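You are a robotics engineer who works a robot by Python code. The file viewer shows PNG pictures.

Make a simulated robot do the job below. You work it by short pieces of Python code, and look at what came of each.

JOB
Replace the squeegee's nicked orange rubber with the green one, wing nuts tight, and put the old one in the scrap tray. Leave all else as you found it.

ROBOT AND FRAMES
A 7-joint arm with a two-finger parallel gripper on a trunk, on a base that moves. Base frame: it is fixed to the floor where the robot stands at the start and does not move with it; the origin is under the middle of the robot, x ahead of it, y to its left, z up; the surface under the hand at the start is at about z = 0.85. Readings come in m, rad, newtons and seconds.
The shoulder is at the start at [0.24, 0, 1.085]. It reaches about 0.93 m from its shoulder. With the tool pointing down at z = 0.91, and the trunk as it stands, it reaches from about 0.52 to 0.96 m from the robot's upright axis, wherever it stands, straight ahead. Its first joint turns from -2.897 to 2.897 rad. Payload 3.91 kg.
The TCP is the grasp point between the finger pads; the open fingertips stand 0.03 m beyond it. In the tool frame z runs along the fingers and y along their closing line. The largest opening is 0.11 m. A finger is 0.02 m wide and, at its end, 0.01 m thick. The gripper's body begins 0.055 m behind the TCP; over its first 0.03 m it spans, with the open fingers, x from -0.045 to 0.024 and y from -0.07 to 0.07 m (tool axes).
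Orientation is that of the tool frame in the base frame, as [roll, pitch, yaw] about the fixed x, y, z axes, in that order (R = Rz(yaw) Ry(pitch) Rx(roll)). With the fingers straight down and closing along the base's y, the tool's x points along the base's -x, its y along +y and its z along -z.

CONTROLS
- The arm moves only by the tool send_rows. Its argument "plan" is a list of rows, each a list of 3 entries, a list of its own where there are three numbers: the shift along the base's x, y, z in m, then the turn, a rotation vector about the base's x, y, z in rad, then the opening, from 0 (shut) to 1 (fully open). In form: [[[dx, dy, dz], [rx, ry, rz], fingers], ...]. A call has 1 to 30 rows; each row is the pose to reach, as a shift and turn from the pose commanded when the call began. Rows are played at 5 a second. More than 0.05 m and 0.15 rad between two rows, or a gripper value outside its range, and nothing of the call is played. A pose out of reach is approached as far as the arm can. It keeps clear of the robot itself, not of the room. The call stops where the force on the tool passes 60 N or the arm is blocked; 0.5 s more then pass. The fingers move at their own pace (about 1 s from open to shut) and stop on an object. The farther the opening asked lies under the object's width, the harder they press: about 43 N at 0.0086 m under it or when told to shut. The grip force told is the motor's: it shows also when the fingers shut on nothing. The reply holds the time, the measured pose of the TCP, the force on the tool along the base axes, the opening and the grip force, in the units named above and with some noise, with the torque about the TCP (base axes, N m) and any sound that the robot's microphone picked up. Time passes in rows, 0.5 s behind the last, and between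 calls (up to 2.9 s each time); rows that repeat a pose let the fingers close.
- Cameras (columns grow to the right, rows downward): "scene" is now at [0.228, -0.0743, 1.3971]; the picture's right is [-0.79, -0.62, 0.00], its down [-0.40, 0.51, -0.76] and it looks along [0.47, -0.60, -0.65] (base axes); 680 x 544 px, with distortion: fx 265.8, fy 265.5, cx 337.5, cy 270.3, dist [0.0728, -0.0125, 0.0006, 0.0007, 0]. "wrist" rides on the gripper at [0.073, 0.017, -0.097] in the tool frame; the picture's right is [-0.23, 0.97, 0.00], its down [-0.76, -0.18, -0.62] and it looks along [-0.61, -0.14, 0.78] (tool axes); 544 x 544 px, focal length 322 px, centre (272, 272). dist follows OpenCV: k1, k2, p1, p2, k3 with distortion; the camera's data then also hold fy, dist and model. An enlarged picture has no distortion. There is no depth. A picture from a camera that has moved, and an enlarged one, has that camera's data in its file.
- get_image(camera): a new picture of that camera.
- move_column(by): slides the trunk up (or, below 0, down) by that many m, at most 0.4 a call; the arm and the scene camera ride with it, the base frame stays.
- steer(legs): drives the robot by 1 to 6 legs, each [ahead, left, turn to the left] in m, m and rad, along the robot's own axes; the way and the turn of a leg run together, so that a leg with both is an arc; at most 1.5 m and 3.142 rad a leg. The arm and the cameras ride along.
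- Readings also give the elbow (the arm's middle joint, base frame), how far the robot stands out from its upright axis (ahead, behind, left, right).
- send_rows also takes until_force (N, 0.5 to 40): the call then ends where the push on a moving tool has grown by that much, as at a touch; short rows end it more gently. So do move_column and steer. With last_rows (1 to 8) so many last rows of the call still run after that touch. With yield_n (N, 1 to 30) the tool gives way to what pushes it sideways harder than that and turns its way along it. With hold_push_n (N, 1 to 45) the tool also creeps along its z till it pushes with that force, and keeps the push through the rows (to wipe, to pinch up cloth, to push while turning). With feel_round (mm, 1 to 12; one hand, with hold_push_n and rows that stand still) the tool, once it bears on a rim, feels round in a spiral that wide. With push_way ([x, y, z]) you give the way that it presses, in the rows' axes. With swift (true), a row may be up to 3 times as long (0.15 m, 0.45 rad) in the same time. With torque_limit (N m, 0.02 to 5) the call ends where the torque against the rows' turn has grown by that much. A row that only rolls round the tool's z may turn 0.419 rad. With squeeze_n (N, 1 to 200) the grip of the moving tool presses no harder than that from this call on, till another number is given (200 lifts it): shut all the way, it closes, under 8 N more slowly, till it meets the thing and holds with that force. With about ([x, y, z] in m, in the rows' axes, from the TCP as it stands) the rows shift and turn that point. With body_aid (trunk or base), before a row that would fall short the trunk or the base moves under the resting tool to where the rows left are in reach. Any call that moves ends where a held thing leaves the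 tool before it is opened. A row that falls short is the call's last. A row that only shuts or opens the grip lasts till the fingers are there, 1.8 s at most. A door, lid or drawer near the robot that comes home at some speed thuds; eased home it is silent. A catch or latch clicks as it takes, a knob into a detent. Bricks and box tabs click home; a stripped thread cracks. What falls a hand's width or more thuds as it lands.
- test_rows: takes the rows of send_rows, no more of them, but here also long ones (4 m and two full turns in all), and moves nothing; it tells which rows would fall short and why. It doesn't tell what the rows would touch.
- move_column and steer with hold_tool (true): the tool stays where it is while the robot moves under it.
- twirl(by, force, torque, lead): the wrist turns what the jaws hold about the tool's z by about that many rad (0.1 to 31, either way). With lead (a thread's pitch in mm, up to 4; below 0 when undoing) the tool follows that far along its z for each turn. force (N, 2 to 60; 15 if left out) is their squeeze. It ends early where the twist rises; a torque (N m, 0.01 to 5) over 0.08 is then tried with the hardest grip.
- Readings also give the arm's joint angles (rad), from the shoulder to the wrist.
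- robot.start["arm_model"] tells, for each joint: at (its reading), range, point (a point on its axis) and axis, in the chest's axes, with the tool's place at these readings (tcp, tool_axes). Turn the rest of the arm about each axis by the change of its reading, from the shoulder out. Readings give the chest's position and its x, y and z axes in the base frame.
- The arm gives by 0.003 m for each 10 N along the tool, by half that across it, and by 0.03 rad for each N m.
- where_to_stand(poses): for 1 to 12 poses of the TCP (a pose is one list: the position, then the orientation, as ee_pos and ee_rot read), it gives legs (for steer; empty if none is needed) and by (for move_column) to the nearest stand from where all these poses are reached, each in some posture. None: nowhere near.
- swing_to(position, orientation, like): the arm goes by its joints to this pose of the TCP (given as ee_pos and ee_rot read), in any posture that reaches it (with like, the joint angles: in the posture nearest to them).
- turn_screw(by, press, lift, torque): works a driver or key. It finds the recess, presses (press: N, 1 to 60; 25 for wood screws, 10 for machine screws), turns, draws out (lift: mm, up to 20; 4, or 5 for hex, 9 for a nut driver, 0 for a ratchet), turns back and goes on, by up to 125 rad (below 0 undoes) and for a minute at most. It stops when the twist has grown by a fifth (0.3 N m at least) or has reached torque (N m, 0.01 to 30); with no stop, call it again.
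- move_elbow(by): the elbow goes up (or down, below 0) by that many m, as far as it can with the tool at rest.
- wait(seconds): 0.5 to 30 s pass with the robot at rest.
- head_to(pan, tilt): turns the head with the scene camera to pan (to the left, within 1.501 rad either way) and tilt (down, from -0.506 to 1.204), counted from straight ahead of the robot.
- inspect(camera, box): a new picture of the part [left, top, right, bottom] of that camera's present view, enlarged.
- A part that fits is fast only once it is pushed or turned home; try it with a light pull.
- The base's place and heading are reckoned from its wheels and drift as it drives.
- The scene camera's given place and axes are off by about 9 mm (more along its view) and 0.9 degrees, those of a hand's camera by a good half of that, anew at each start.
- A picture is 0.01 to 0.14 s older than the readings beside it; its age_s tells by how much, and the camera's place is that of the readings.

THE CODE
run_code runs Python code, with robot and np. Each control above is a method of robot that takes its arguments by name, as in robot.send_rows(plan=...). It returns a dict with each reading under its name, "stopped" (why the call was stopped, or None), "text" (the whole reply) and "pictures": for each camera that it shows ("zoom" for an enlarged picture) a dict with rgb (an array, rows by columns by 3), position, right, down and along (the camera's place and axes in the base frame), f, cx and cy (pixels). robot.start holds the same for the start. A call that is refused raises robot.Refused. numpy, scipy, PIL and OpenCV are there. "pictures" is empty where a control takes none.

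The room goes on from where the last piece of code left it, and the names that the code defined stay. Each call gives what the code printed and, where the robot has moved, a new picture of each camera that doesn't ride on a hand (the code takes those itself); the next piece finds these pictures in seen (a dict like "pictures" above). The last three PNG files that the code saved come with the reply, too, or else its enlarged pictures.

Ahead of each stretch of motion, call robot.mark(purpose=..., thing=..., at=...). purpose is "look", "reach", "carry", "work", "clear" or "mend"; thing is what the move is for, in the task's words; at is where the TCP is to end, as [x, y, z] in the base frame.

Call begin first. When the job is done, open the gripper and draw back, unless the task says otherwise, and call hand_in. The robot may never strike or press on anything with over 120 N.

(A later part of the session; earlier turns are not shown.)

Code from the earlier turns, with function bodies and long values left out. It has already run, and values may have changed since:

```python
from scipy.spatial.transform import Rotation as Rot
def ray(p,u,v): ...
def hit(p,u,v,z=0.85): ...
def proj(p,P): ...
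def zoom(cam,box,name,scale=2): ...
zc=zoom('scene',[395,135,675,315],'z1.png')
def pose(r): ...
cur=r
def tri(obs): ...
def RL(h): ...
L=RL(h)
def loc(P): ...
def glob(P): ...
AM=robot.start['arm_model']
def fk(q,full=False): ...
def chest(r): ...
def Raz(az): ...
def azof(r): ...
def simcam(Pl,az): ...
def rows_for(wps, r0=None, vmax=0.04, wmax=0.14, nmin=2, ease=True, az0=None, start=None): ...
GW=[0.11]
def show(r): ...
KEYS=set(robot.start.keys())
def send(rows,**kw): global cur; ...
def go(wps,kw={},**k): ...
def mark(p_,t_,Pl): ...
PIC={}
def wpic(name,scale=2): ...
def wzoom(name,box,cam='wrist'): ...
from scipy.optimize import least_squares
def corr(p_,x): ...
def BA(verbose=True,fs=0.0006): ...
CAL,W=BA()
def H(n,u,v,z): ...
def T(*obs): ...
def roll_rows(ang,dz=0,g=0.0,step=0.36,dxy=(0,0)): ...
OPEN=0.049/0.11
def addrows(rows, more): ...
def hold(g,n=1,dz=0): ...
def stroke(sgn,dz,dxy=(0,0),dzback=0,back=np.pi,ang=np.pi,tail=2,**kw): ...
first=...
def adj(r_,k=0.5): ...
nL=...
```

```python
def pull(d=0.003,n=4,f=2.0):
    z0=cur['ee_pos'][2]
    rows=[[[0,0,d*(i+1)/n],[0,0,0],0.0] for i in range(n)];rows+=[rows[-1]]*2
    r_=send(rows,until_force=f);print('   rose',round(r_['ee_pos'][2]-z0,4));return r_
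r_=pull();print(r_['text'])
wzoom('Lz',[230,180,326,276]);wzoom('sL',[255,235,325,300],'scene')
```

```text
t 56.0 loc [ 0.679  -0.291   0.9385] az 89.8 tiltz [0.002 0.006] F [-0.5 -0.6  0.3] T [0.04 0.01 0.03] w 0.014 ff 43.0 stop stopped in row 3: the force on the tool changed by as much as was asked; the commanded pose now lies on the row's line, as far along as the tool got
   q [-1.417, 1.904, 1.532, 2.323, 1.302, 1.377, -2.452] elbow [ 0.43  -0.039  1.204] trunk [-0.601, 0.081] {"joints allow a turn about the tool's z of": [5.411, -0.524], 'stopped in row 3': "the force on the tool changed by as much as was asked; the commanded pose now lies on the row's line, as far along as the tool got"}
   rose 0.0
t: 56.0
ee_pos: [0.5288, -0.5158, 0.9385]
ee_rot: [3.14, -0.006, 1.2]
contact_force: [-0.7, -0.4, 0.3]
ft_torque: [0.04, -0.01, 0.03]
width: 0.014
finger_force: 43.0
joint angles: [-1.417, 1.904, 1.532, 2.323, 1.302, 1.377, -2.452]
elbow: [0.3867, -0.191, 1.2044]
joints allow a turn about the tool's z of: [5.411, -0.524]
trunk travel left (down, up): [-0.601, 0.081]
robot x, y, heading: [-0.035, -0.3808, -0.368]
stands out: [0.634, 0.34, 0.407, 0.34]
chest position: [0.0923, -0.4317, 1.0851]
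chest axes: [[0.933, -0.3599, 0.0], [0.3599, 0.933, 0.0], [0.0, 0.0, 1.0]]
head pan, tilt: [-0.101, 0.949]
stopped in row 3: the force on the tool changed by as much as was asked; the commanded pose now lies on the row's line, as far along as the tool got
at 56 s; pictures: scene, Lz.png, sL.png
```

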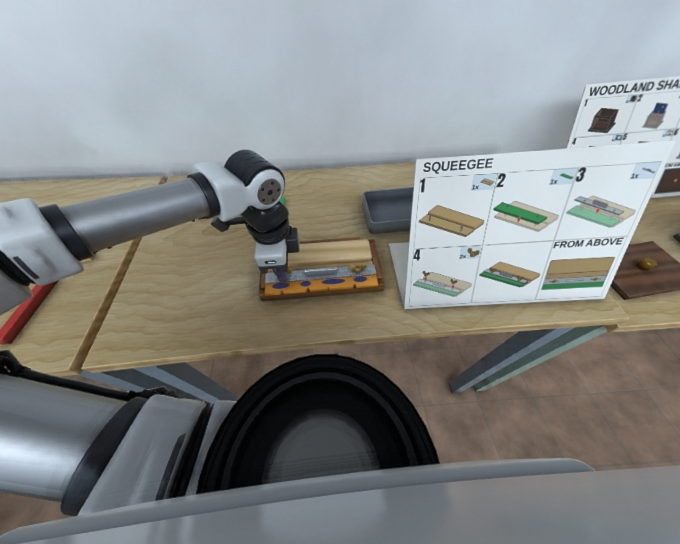

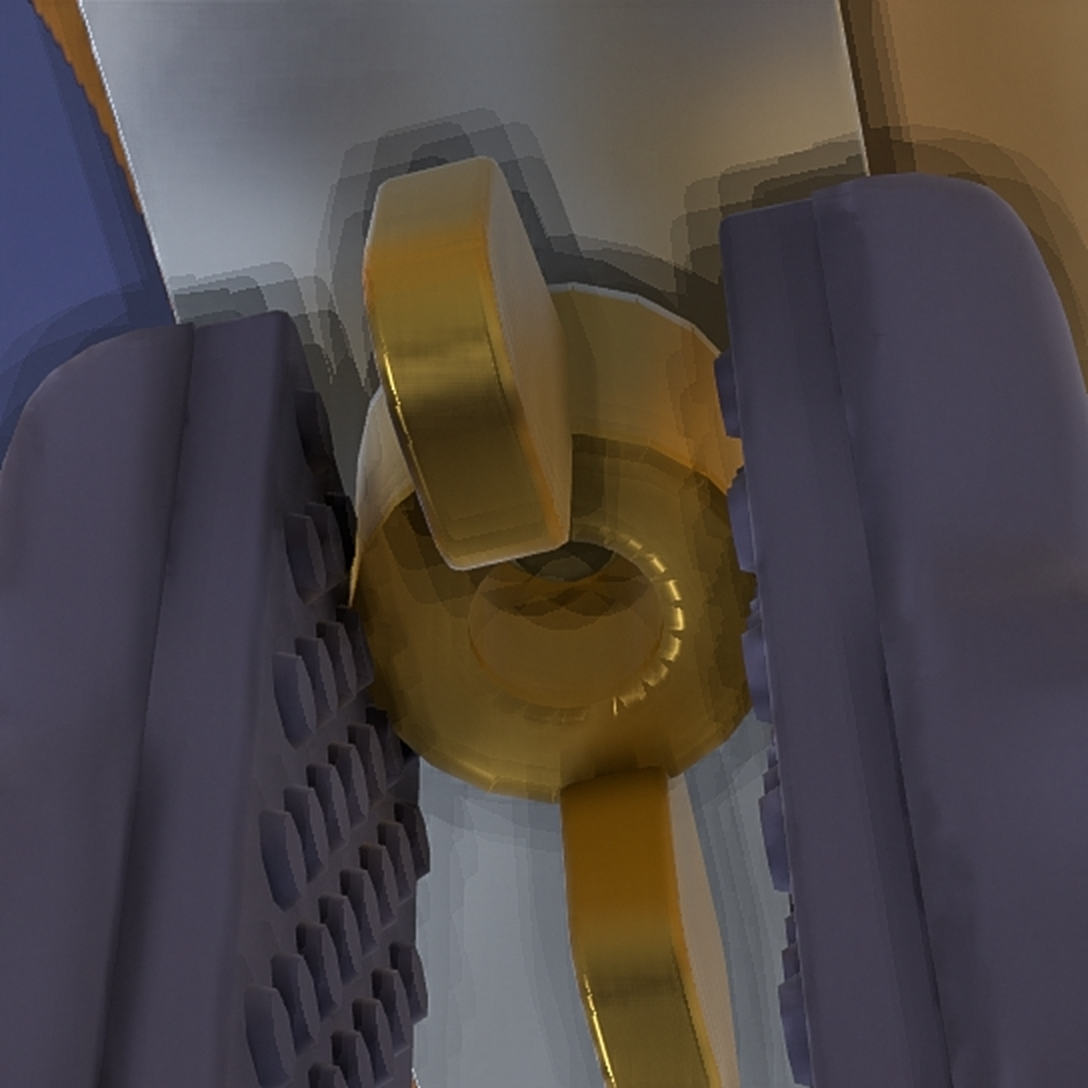

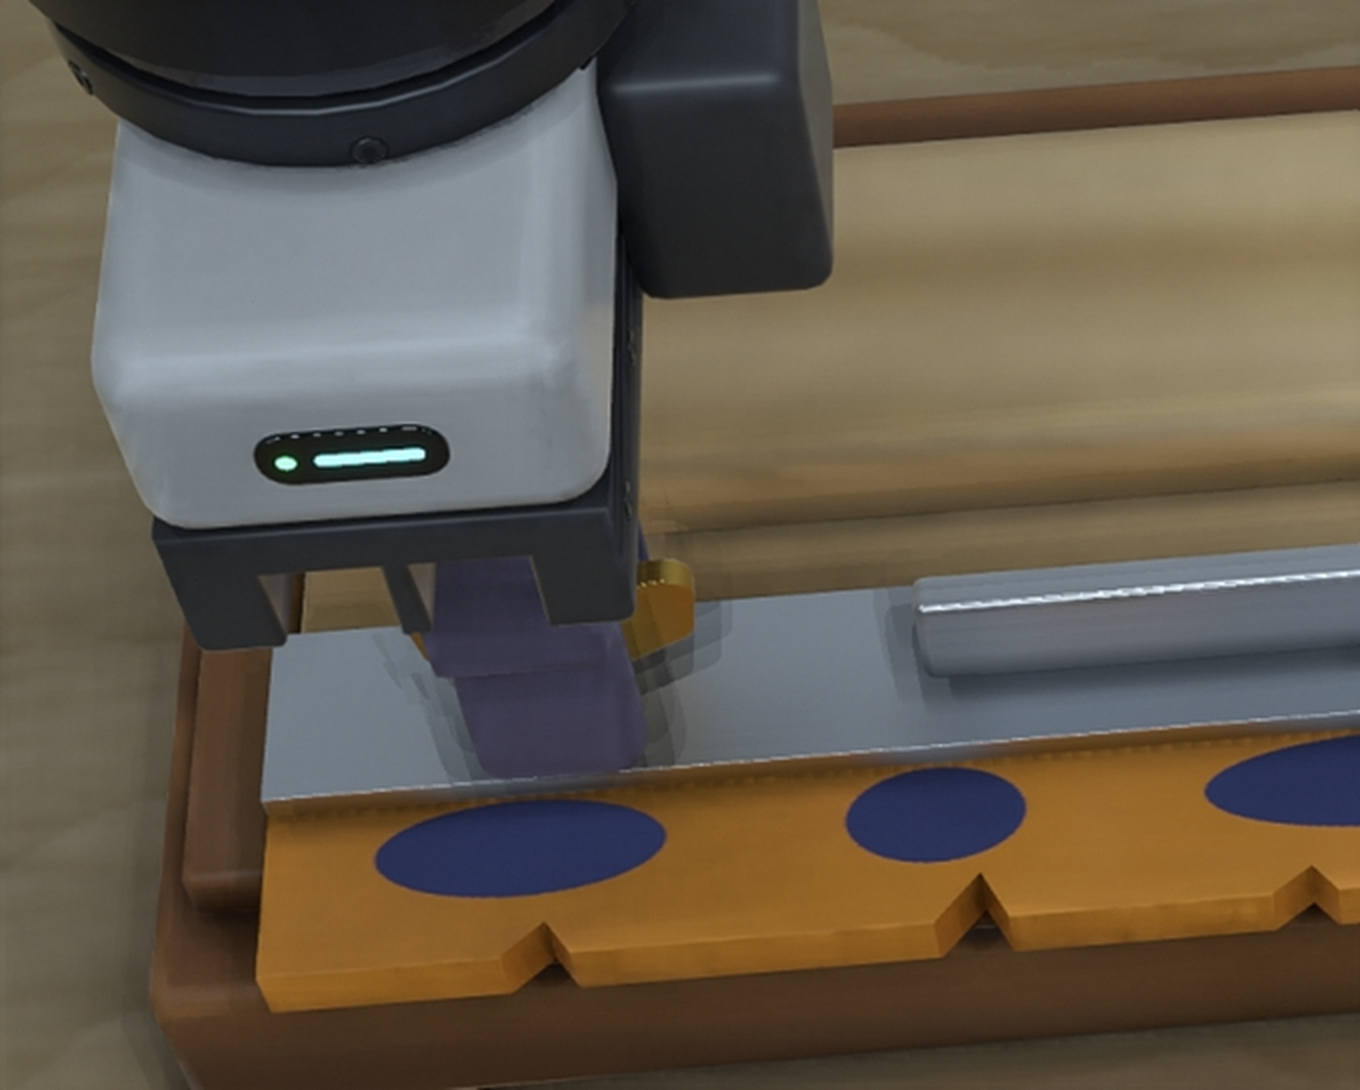

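```python
def undo(nmax,tag,**kw):
    n=0;a=(0,0)
    for i in range(nmax):
        r_=stroke(+1,0.0005,dxy=a,**kw);n+=1;a=adj(r_,0.4)
        if r_['stopped'] or abs(r_['width']-0.014)>0.002: print('odd');break
        r_=pull()
        wzoom(tag+'%d'%(i%2),[230,180,326,276])
        if not r_['stopped']: print('free');break
    return n
def show(r):
    R=pose(r)[1]
    print('t',r['t'],'loc',loc(r['ee_pos']),'az %.1f'%azof(r),'tilt',loc(R[:,2])[:2].round(3),'F',loc(r['contact_force']).round(1),'T',loc(r['ft_torque']).round(2),'w',r['width'],'ff',r['finger_force'],'stop',(r['stopped'] or '')[:70])
    ex={k:v for k,v in r.items() if k not in KEYS and not k.startswith(('stopped','joints allow','mean force'))}
    if ex: print('   ',ex)
def showq(r=None):
    r=r or cur;print('   q',r['joint angles'],'elbow',loc(r['elbow']).round(3),'trunk',r['trunk travel left (down, up)'],r.get("joints allow a turn about the tool's z of"))
nL+=undo(5,'M');print(nL);wzoom('sM',[255,235,325,300],'scene')
```

```text
t 62.3 loc [ 0.6805 -0.2912  0.9399] az 90.0 tilt [ 0.002 -0.002] F [ 0.  -3.7 -0.3] T [ 0.06  0.02 -0.04] w 0.014 ff 42.8 stop 
   meanF [-0.01 -1.9  -0.07]
t 63.5 loc [ 0.6806 -0.2911  0.9399] az 90.0 tilt [ 0.002 -0.001] F [-0.3 -0.2 -0.3] T [-0.03 -0.01  0.02] w 0.014 ff 43.4 stop stopped in row 3: the force on the tool changed by as much as was aske
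   rose 0.0
t 69.4 loc [ 0.681  -0.291   0.9399] az 90.0 tilt [-0.003  0.   ] F [-0.6 -0.1  0.2] T [-0.01  0.01 -0.01] w 0.014 ff 42.7 stop 
   meanF [-0.99 -0.75  0.66]
t 70.8 loc [ 0.6807 -0.2901  0.9417] az 89.8 tilt [-0.003  0.   ] F [-0.7 -1.7  0.4] T [-0.07  0.01  0.  ] w 0.014 ff 43.1 stop 
   rose 0.0018
free
9
at 71 s; pictures: scene, M0.png, M1.png, sM.png
```

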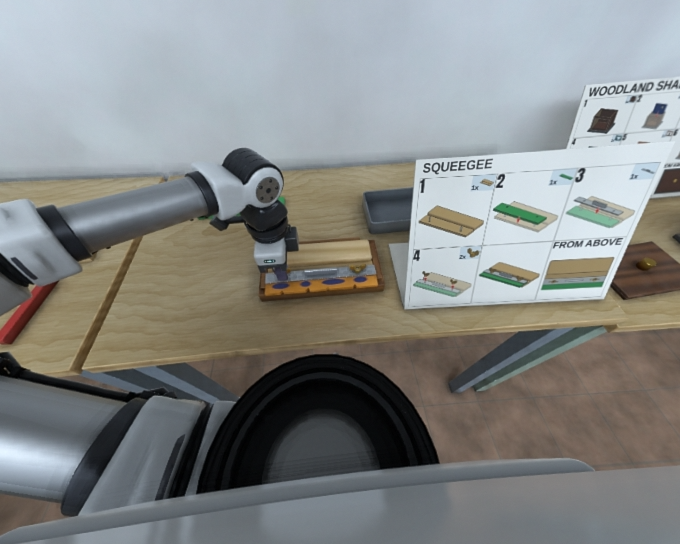

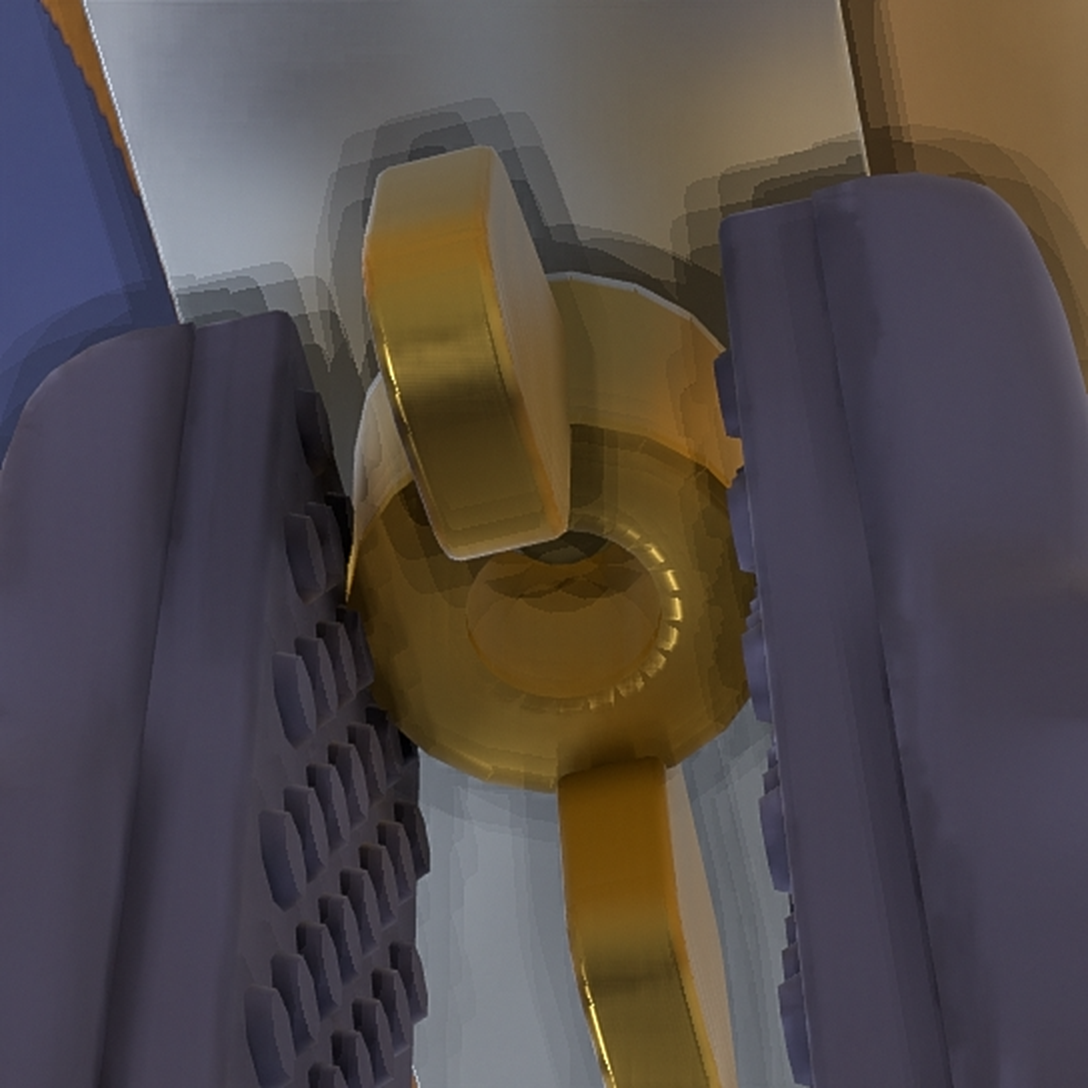

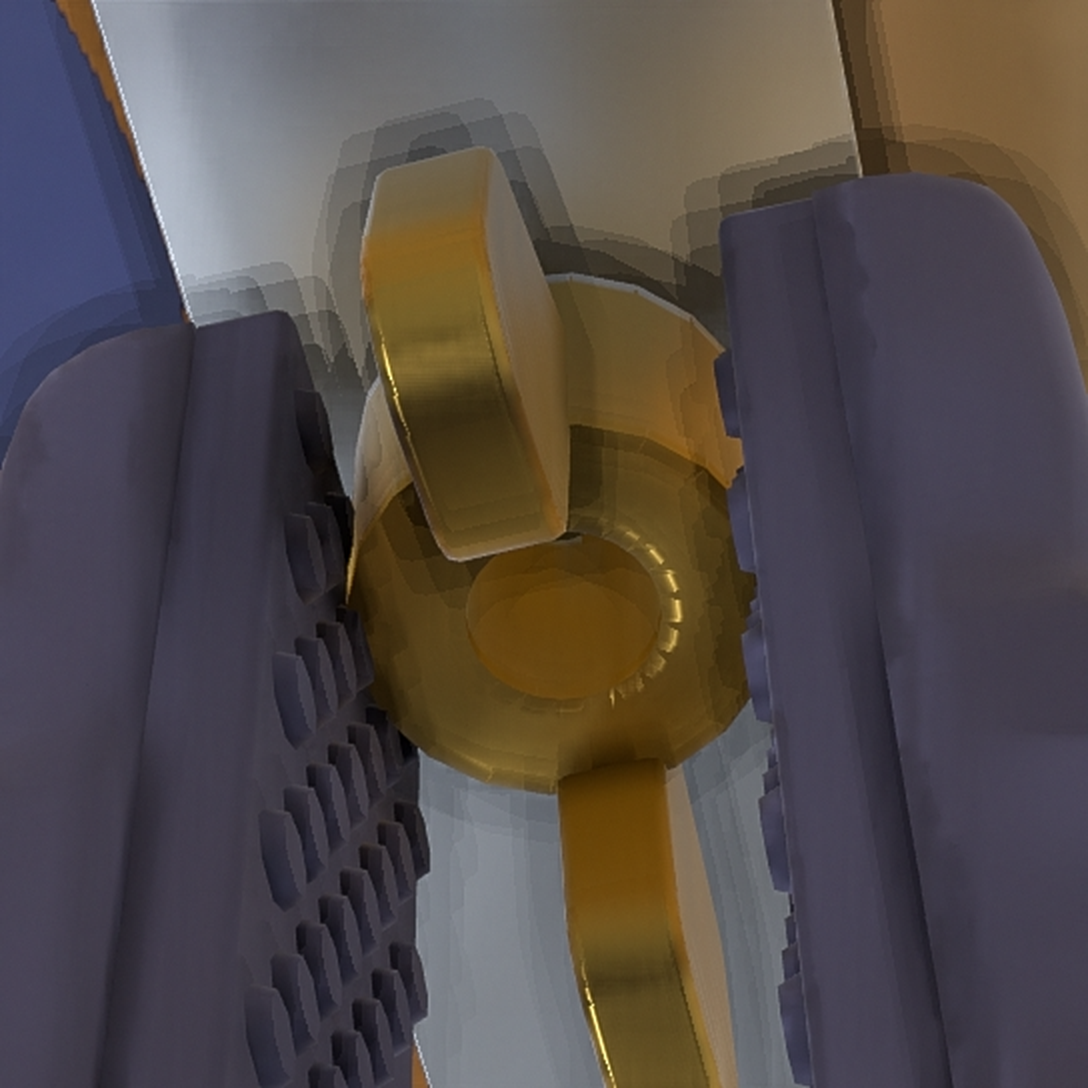

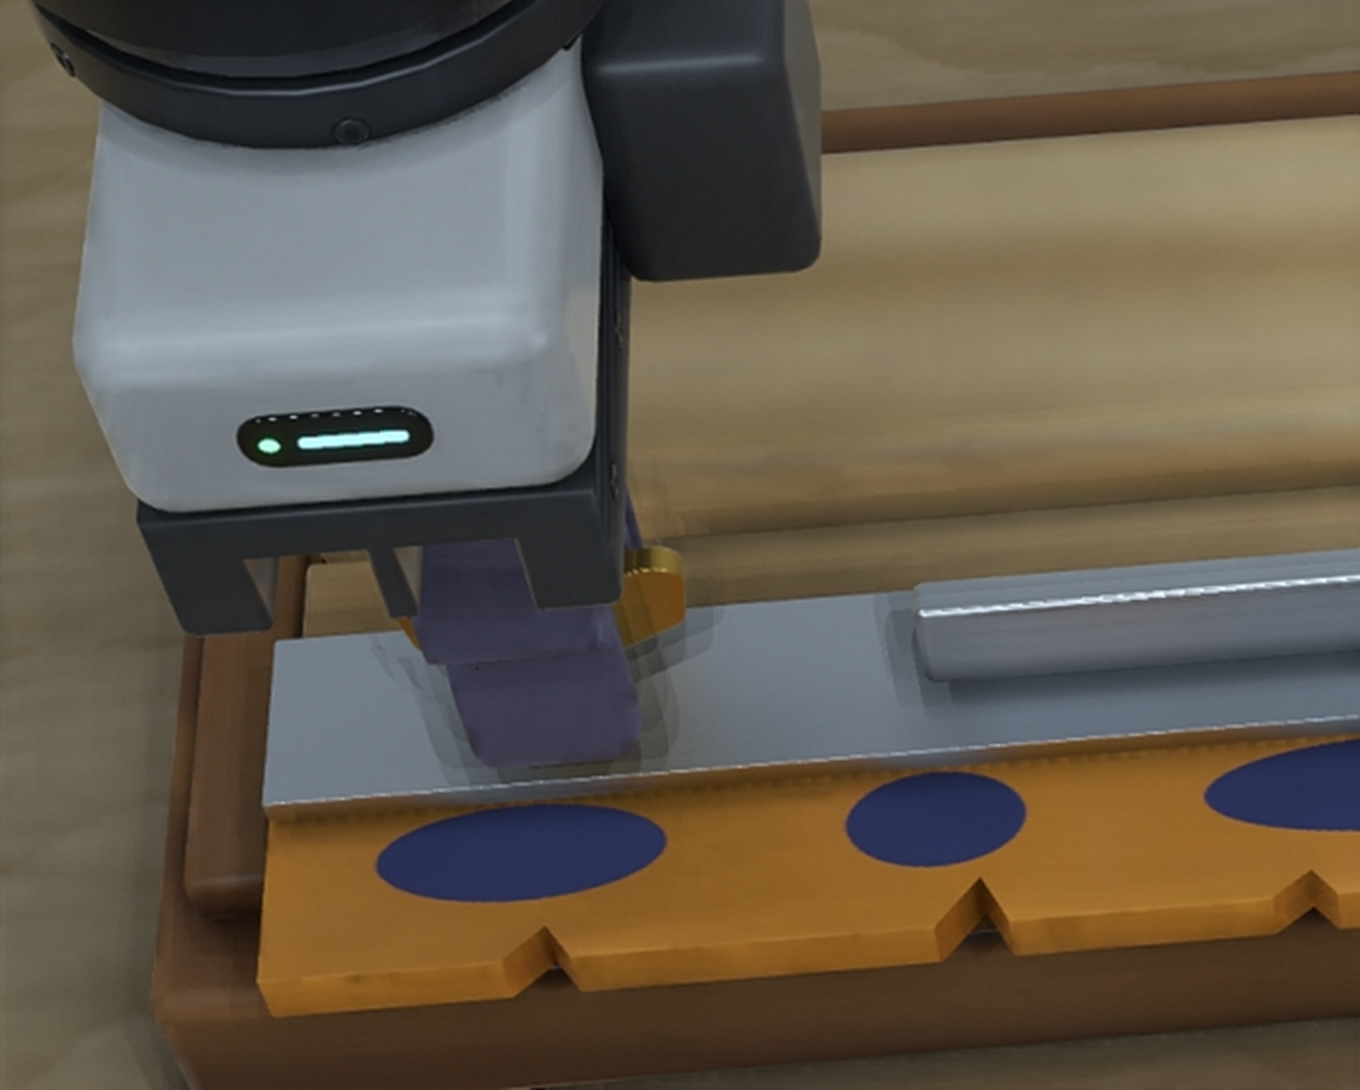

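```python
showq()
# calibrate the scene camera on squeegee points
SO=[('ss',1035,541,W['nutR']),('ss',282,601,(0.6811,-0.2906,0.912)),('ss',1224,605,W['stripFR']),('ss',1204,508,W['stripBR']),('ss',100,696,(0.6678,-0.2512,0.9014)),('ss',106,596,(0.6935,-0.2510,0.901)),('st',442,618,W['foot']),('ss',1010,704,W['notch1']),('ss',272,770,W['notch4'])]
def corrS(p_,x):
    q=dict(p_);D=Rot.from_rotvec(x[3:6]).as_matrix();q['position']=p_['position']+x[:3]
    for k in('right','down','along'):q[k]=D@p_[k]
    return q
def rs(x):
    r_=[]
    for n,u,v,X in SO:
        c=corrS(PIC[n],x);r_+=list((proj(c,glob(X))-[u/2,v/2])/(0.001*c['f']))
    return np.r_[r_,x[:3]/0.009,x[3:]/0.012]
so=least_squares(rs,np.zeros(6),x_scale=0.001);SC=so.x;print(SC,np.abs(so.fun).max())
def HS(p_,u,v,z=None,n=None,t=None):
    o,d=ray(corrS(p_,SC),u,v);o=loc(o);d=loc(d)
    i,val=(2,z) if z is not None else ((0,n) if n is not None else (1,t))
    return o+d*(val-o[i])/d[i]
S1=PIC['S1']
for n_ in (0.64,0.66,0.68):print('cam corner',HS(S1,327.5,232,n=n_),HS(S1,319,243,n=n_),HS(S1,320,222,n=n_))
print('card BL',HS(PIC['st'],539/2,1019/2,z=0.85),'BR',HS(zc,520,459,z=0.85))
for t_ in (-0.545,-0.55,-0.555):print('card top',HS(PIC['st'],604/2,110/2,t=t_),HS(PIC['st'],567/2,655/2,t=t_))
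X,e=tri([(corrS(zc,SC),99/2,664/2),(corr(PIC['A'],CAL),479/2,487/2)]);print('card mid',loc(X),e)
X,e=tri([(corrS(zc,SC),50/2,982/2),(corr(PIC['A'],CAL),481/2,159/2)]);print('card BL',loc(X),e)
X,e=tri([(corrS(PIC['st'],SC),567/2,655/2),(corr(PIC['A'],CAL),512/2,483/2)]);print('card edge mid',loc(X),e)
print('tray',HS(PIC['st'],335/2,558/2,z=0.85),[HS(PIC['st'],u/2,v/2,z=0.89) for u,v in ((330,490),(287,303),(585,280))])
print('green',[HS(PIC['sg'],u/2,v/2,z=0.859) for u,v in ((290,507),(884,437),(146,493),(123,619))])
```

```text
q [-1.422, 1.897, 1.524, 2.318, 1.295, 1.386, -2.445] elbow [ 0.429 -0.04   1.206] trunk [-0.603, 0.08] [5.411, -0.524]
[-0.0002 -0.0005  0.006   0.0104  0.011   0.0076] 0.913944529607944
cam corner [ 0.64   -0.3882  1.073 ] [ 0.64   -0.3734  1.0483] [ 0.64   -0.3778  1.0957]
cam corner [ 0.66   -0.3889  1.0515] [ 0.66   -0.373   1.0252] [ 0.66   -0.3778  1.0758]
cam corner [ 0.68   -0.3896  1.0301] [ 0.68   -0.3726  1.002 ] [ 0.68   -0.3777  1.0559]
card BL [ 0.604  -0.5481  0.85  ] BR [ 0.5932 -0.9745  0.85  ]
card top [ 0.7463 -0.545   1.1192] [ 0.6661 -0.545   0.9814]
card top [ 0.7581 -0.55    1.1113] [ 0.6755 -0.55    0.9694]
card top [ 0.7699 -0.555   1.1035] [ 0.6849 -0.555   0.9574]
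card mid [ 0.6701 -0.5562  0.9764] [0.0006, 0.0006]
card BL [ 0.601  -0.545   0.8565] [0.0, 0.0]
card edge mid [ 0.6699 -0.5467  0.977 ] [0.0003, 0.0003]
tray [ 0.8328 -0.5119  0.85  ] [array([ 0.8349, -0.5061,  0.89  ]), array([ 0.9558, -0.506 ,  0.89  ]), array([ 0.9584, -0.6469,  0.89  ])]
green [array([ 0.9674, -0.0808,  0.859 ]), array([ 0.9799, -0.2384,  0.859 ]), array([ 0.9768, -0.0411,  0.859 ]), array([ 0.9283, -0.0446,  0.859 ])]
at 71 s; pictures: none, as the robot has not moved
```

```python
lo,hi=np.array(AM['range']).T
def ik(Pl,az,ez,chestL,q0=None,Rt=None):
    Rt=L.T@Raz(az) if Rt is None else Rt
    q0=np.array([-0.9,1.75,1.4,2.1,1.4,1.5,1.0]) if q0 is None else np.array(q0)
    def f(q):
        P,R,pts=fk(q,True)
        return np.r_[(P+chestL-Pl)*10,Rot.from_matrix(R@Rt.T).as_rotvec(),(pts[3][2]+chestL[2]-ez)*2]
    so=least_squares(f,q0);P,R,pts=fk(so.x,True)
    return so.x,pts+chestL,np.abs(so.fun[:6]).max()
ch=loc(cur['chest position']);print(ch)
for d in ((0,0),(0.03,0.15),(0.04,0.20),(0.05,0.2),(0.04,0.24)):
    c_=ch+[d[0],d[1],0];print('stance',d)
    for nm,Pl in (('R',(0.680,-0.451,0.937)),('L',(0.681,-0.291,0.937)),('mid',(0.668,-0.371,0.92)),('green',(0.955,-0.16,0.882)),('tray',(0.895,-0.61,0.89))):
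        q,pts,e=ik(np.array(Pl),180,1.17,c_)
        print('  ',nm,q.round(2),'az range %.0f..%.0f'%(180-np.degrees(3.0-q[6]),180+np.degrees(3.0+q[6])),'elbow',pts[3].round(3),'err %.3f'%e)
```

```text
[ 0.2433 -0.3692  1.088 ]
stance (0, 0)
   R [-0.95  1.79  1.5   2.33  1.36  1.47  1.76] az range 109..453 elbow [ 0.577 -0.105  1.17 ] err 0.000
   L [-1.41  1.79  1.5   2.32  1.36  1.47  2.23] az range 136..480 elbow [ 0.434 -0.029  1.17 ] err 0.000
   mid [-1.21  1.8   1.54  2.4   1.39  1.43  1.96] az range 120..464 elbow [ 0.5   -0.054  1.17 ] err 0.000
   green [-0.83  1.84  2.03  1.13  1.11  1.29  2.97] az range 178..522 elbow [ 0.604 -0.132  1.17 ] err 0.000
   tray [-0.24  1.83  1.88  1.37  1.25  1.33  2.09] az range 128..471 elbow [ 0.692 -0.32   1.17 ] err 0.000
stance (0.03, 0.15)
   R [-0.47  1.8   1.53  2.2   1.36  1.47  1.42] az range 89..433 elbow [ 0.702 -0.091  1.17 ] err 0.000
   L [-1.01  1.79  1.47  2.42  1.35  1.47  1.73] az range 107..451 elbow [0.591 0.058 1.17 ] err 0.000
   mid [-0.73  1.8   1.54  2.38  1.39  1.43  1.5 ] az range 94..438 elbow [ 0.658 -0.012  1.17 ] err 0.000
   green [-0.79  1.83  1.88  1.46  1.27  1.31  2.56] az range 155..498 elbow [0.644 0.006 1.17 ] err 0.000
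   tray [0.16 1.84 2.02 1.09 1.11 1.32 2.02] az range 124..467 elbow [ 0.715 -0.305  1.17 ] err 0.000
stance (0.04, 0.2)
   R [-0.32  1.8   1.55  2.12  1.36  1.47  1.34] az range 85..429 elbow [ 0.727 -0.094  1.17 ] err 0.000
   L [-0.84  1.79  1.48  2.4   1.35  1.47  1.58] az range 98..442 elbow [0.644 0.068 1.17 ] err 0.000
   mid [-0.56  1.8   1.55  2.32  1.39  1.43  1.39] az range 88..431 elbow [ 0.699 -0.014  1.17 ] err 0.000
   green [-0.74  1.83  1.86  1.51  1.29  1.31  2.44] az range 148..492 elbow [0.666 0.041 1.17 ] err 0.000
   tray [0.33 1.85 2.16 0.93 0.97 1.31 2.05] az range 126..469 elbow [ 0.706 -0.311  1.17 ] err 0.000
stance (0.05, 0.2)
   R [-0.31  1.8   1.54  2.15  1.36  1.47  1.31] az range 83..427 elbow [ 0.738 -0.095  1.17 ] err 0.000
   L [-0.84  1.79  1.47  2.43  1.35  1.47  1.55] az range 97..441 elbow [0.653 0.069 1.17 ] err 0.000
   mid [-0.55  1.8   1.55  2.35  1.39  1.43  1.36] az range 86..430 elbow [ 0.71  -0.015  1.17 ] err 0.000
   green [-0.76  1.83  1.84  1.56  1.3   1.31  2.41] az range 146..490 elbow [0.671 0.048 1.17 ] err 0.000
   tray [0.3  1.85 2.11 0.98 1.02 1.31 2.  ] az range 123..467 elbow [ 0.719 -0.303  1.17 ] err 0.000
stance (0.04, 0.24)
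   R [-0.2   1.8   1.57  2.03  1.36  1.47  1.32] az range 84..428 elbow [ 0.734 -0.094  1.17 ] err 0.000
   L [-0.7   1.79  1.49  2.35  1.36  1.47  1.49] az range 94..437 elbow [0.674 0.07  1.17 ] err 0.000
   mid [-0.43  1.8   1.57  2.25  1.39  1.43  1.34] az range 85..429 elbow [ 0.717 -0.015  1.17 ] err 0.000
   green [-0.66  1.83  1.86  1.51  1.29  1.31  2.37] az range 144..488 elbow [0.68 0.06 1.17] err 0.000
   tray [0.6  1.89 2.67 0.68 0.47 1.27 2.23] az range 136..480 elbow [ 0.665 -0.341  1.17 ] err 0.000
at 71 s; pictures: none, as the robot has not moved
```

```python
mark('carry','left wing nut',(0.72,-0.10,0.885))
send([[[0,0,z_],[0,0,0],0.0] for z_ in (0.004,0.012,0.024,0.034)])
wzoom('Nz',[190,100,380,290]);wpic('N')
cur=robot.steer(legs=[[0.04,0.19,0.0]]);show(cur);showq();print(cur['robot x, y, heading'])
wpic('O')
```

```text
t 72.1 loc [ 0.6803 -0.2926  0.9771] az 90.0 tilt [-0.003  0.   ] F [-0.4  0.8  0.4] T [-0.   -0.02 -0.01] w 0.014 ff 43.5 stop 
t 74.3 loc [ 0.72  -0.11   0.977] az 89.8 tilt [-0.003  0.002] F [-0.6 -0.2 -0.8] T [ 0.04 -0.02  0.02] w 0.014 ff 42.7 stop 
   q [-1.436, 1.902, 1.422, 2.3, 1.225, 1.459, -2.436] elbow [0.463 0.14  1.208] trunk [-0.604, 0.078] None
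[0.0652, -0.2239, -0.375]
at 74 s; pictures: scene, Nz.png, N.png, O.png
```

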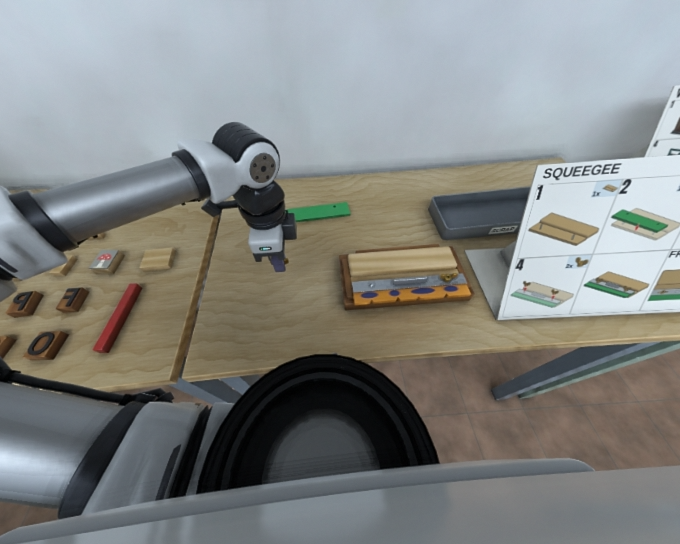

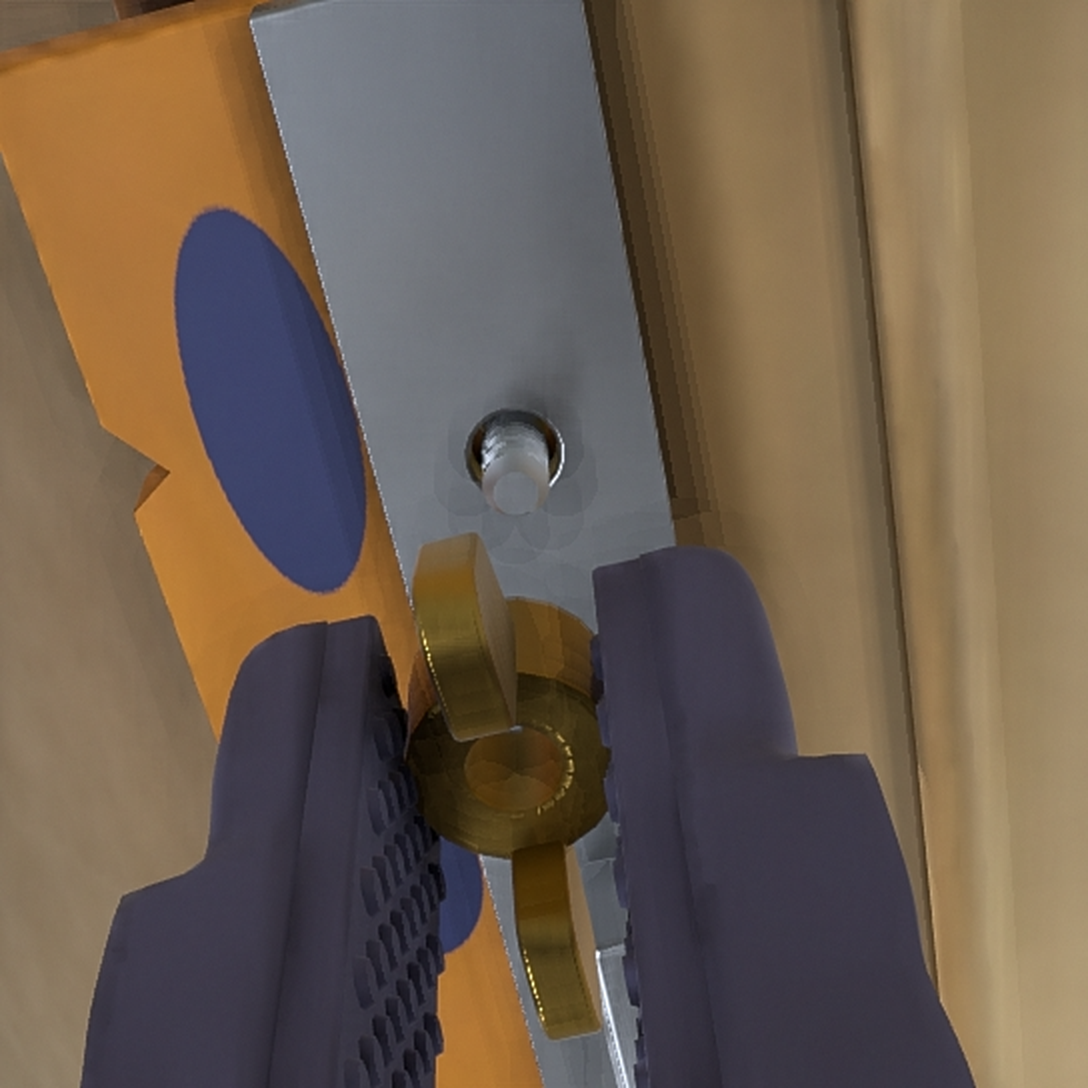

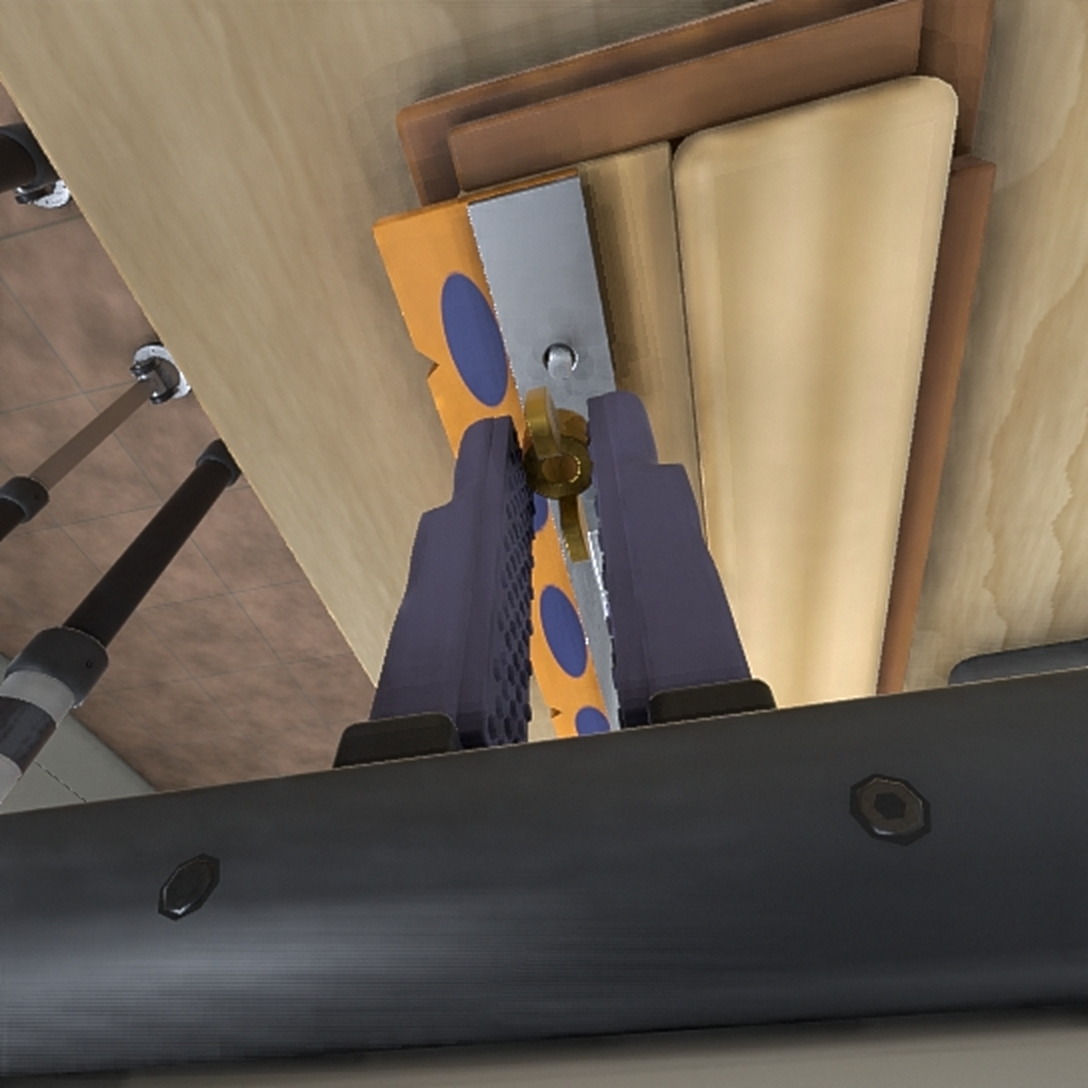

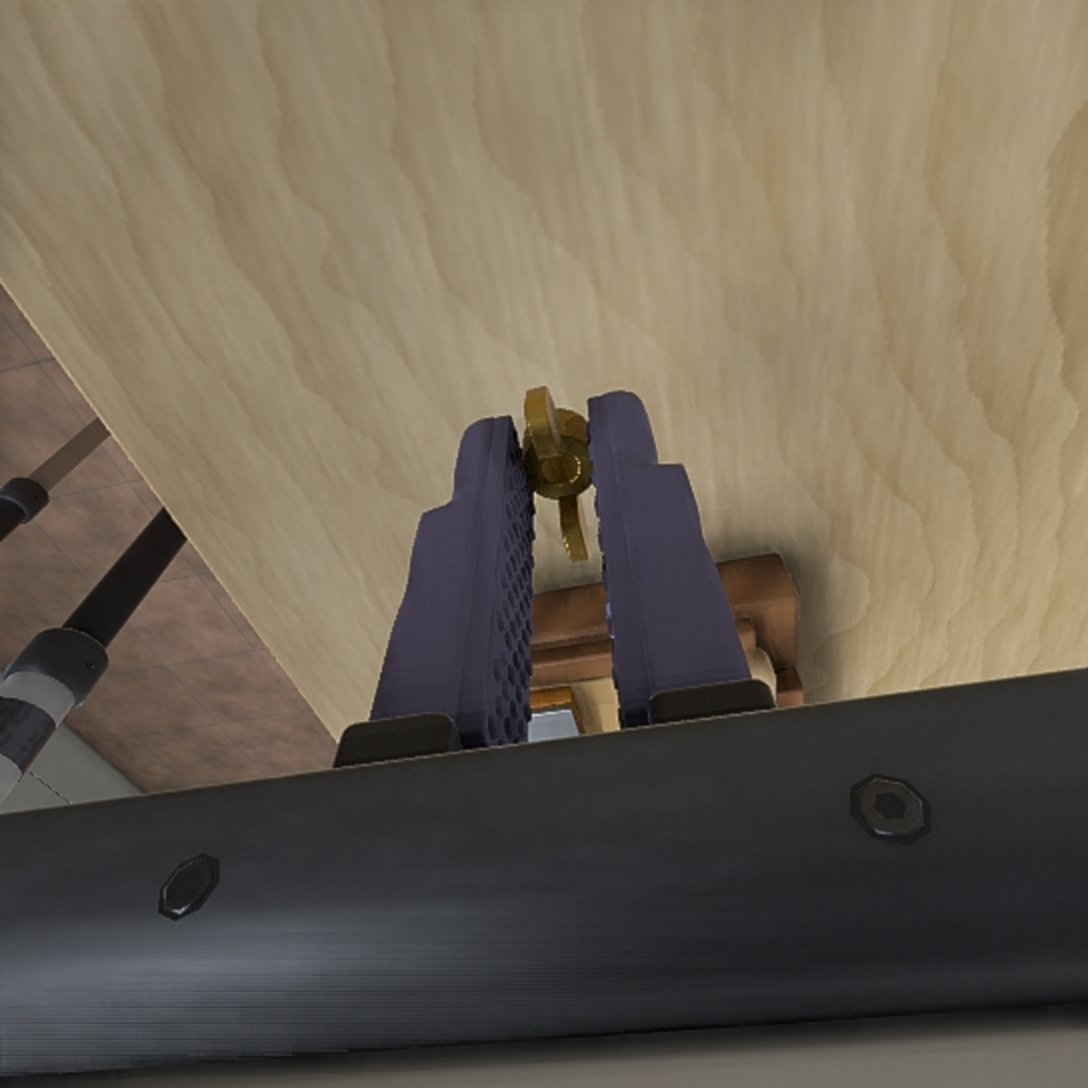

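```python
wzoom('st2',[420,150,570,330],'scene');wzoom('ss2',[335,230,480,320],'scene');PIC['S2']=seen['scene']
print('stud',H('Nz',516,493,0.909),'hole',H('Nz',516,450,0.901),H('Nz',467,452,0.901),H('Nz',566,447,0.901))
go([((0.72,-0.11,0.894),90,0.0)],vmax=0.025) if not GW.__setitem__(0,0.0) else None
def touch(dmax,f=2.0,step=0.002,g=0.0,**kw):
    n=int(np.ceil(abs(dmax)/step));rows=[[[0,0,-dmax*(i+1)/n],[0,0,0],g] for i in range(n)]
    return send(rows,until_force=f,**kw)
touch(0.014);wzoom('Pz',[230,180,326,276])
```

```text
stud [ 0.6817 -0.2908  0.909 ] hole [ 0.682  -0.2901  0.901 ] [ 0.6776 -0.2893  0.901 ] [ 0.6865 -0.2909  0.901 ]
t 75.5 loc [ 0.7195 -0.1082  0.8935] az 89.8 tilt [-0.003  0.   ] F [-0.2 -0.1  0.1] T [ 0.01 -0.01  0.04] w 0.014 ff 43.4 stop 
t 77.7 loc [ 0.7194 -0.1078  0.882 ] az 89.8 tilt [-0.003  0.   ] F [0.5 0.3 0.6] T [ 0.   -0.03  0.01] w 0.014 ff 43.2 stop stopped in row 7: the force on the tool changed by as much as was aske
at 78 s; pictures: scene, st2.png, ss2.png, Pz.png
```

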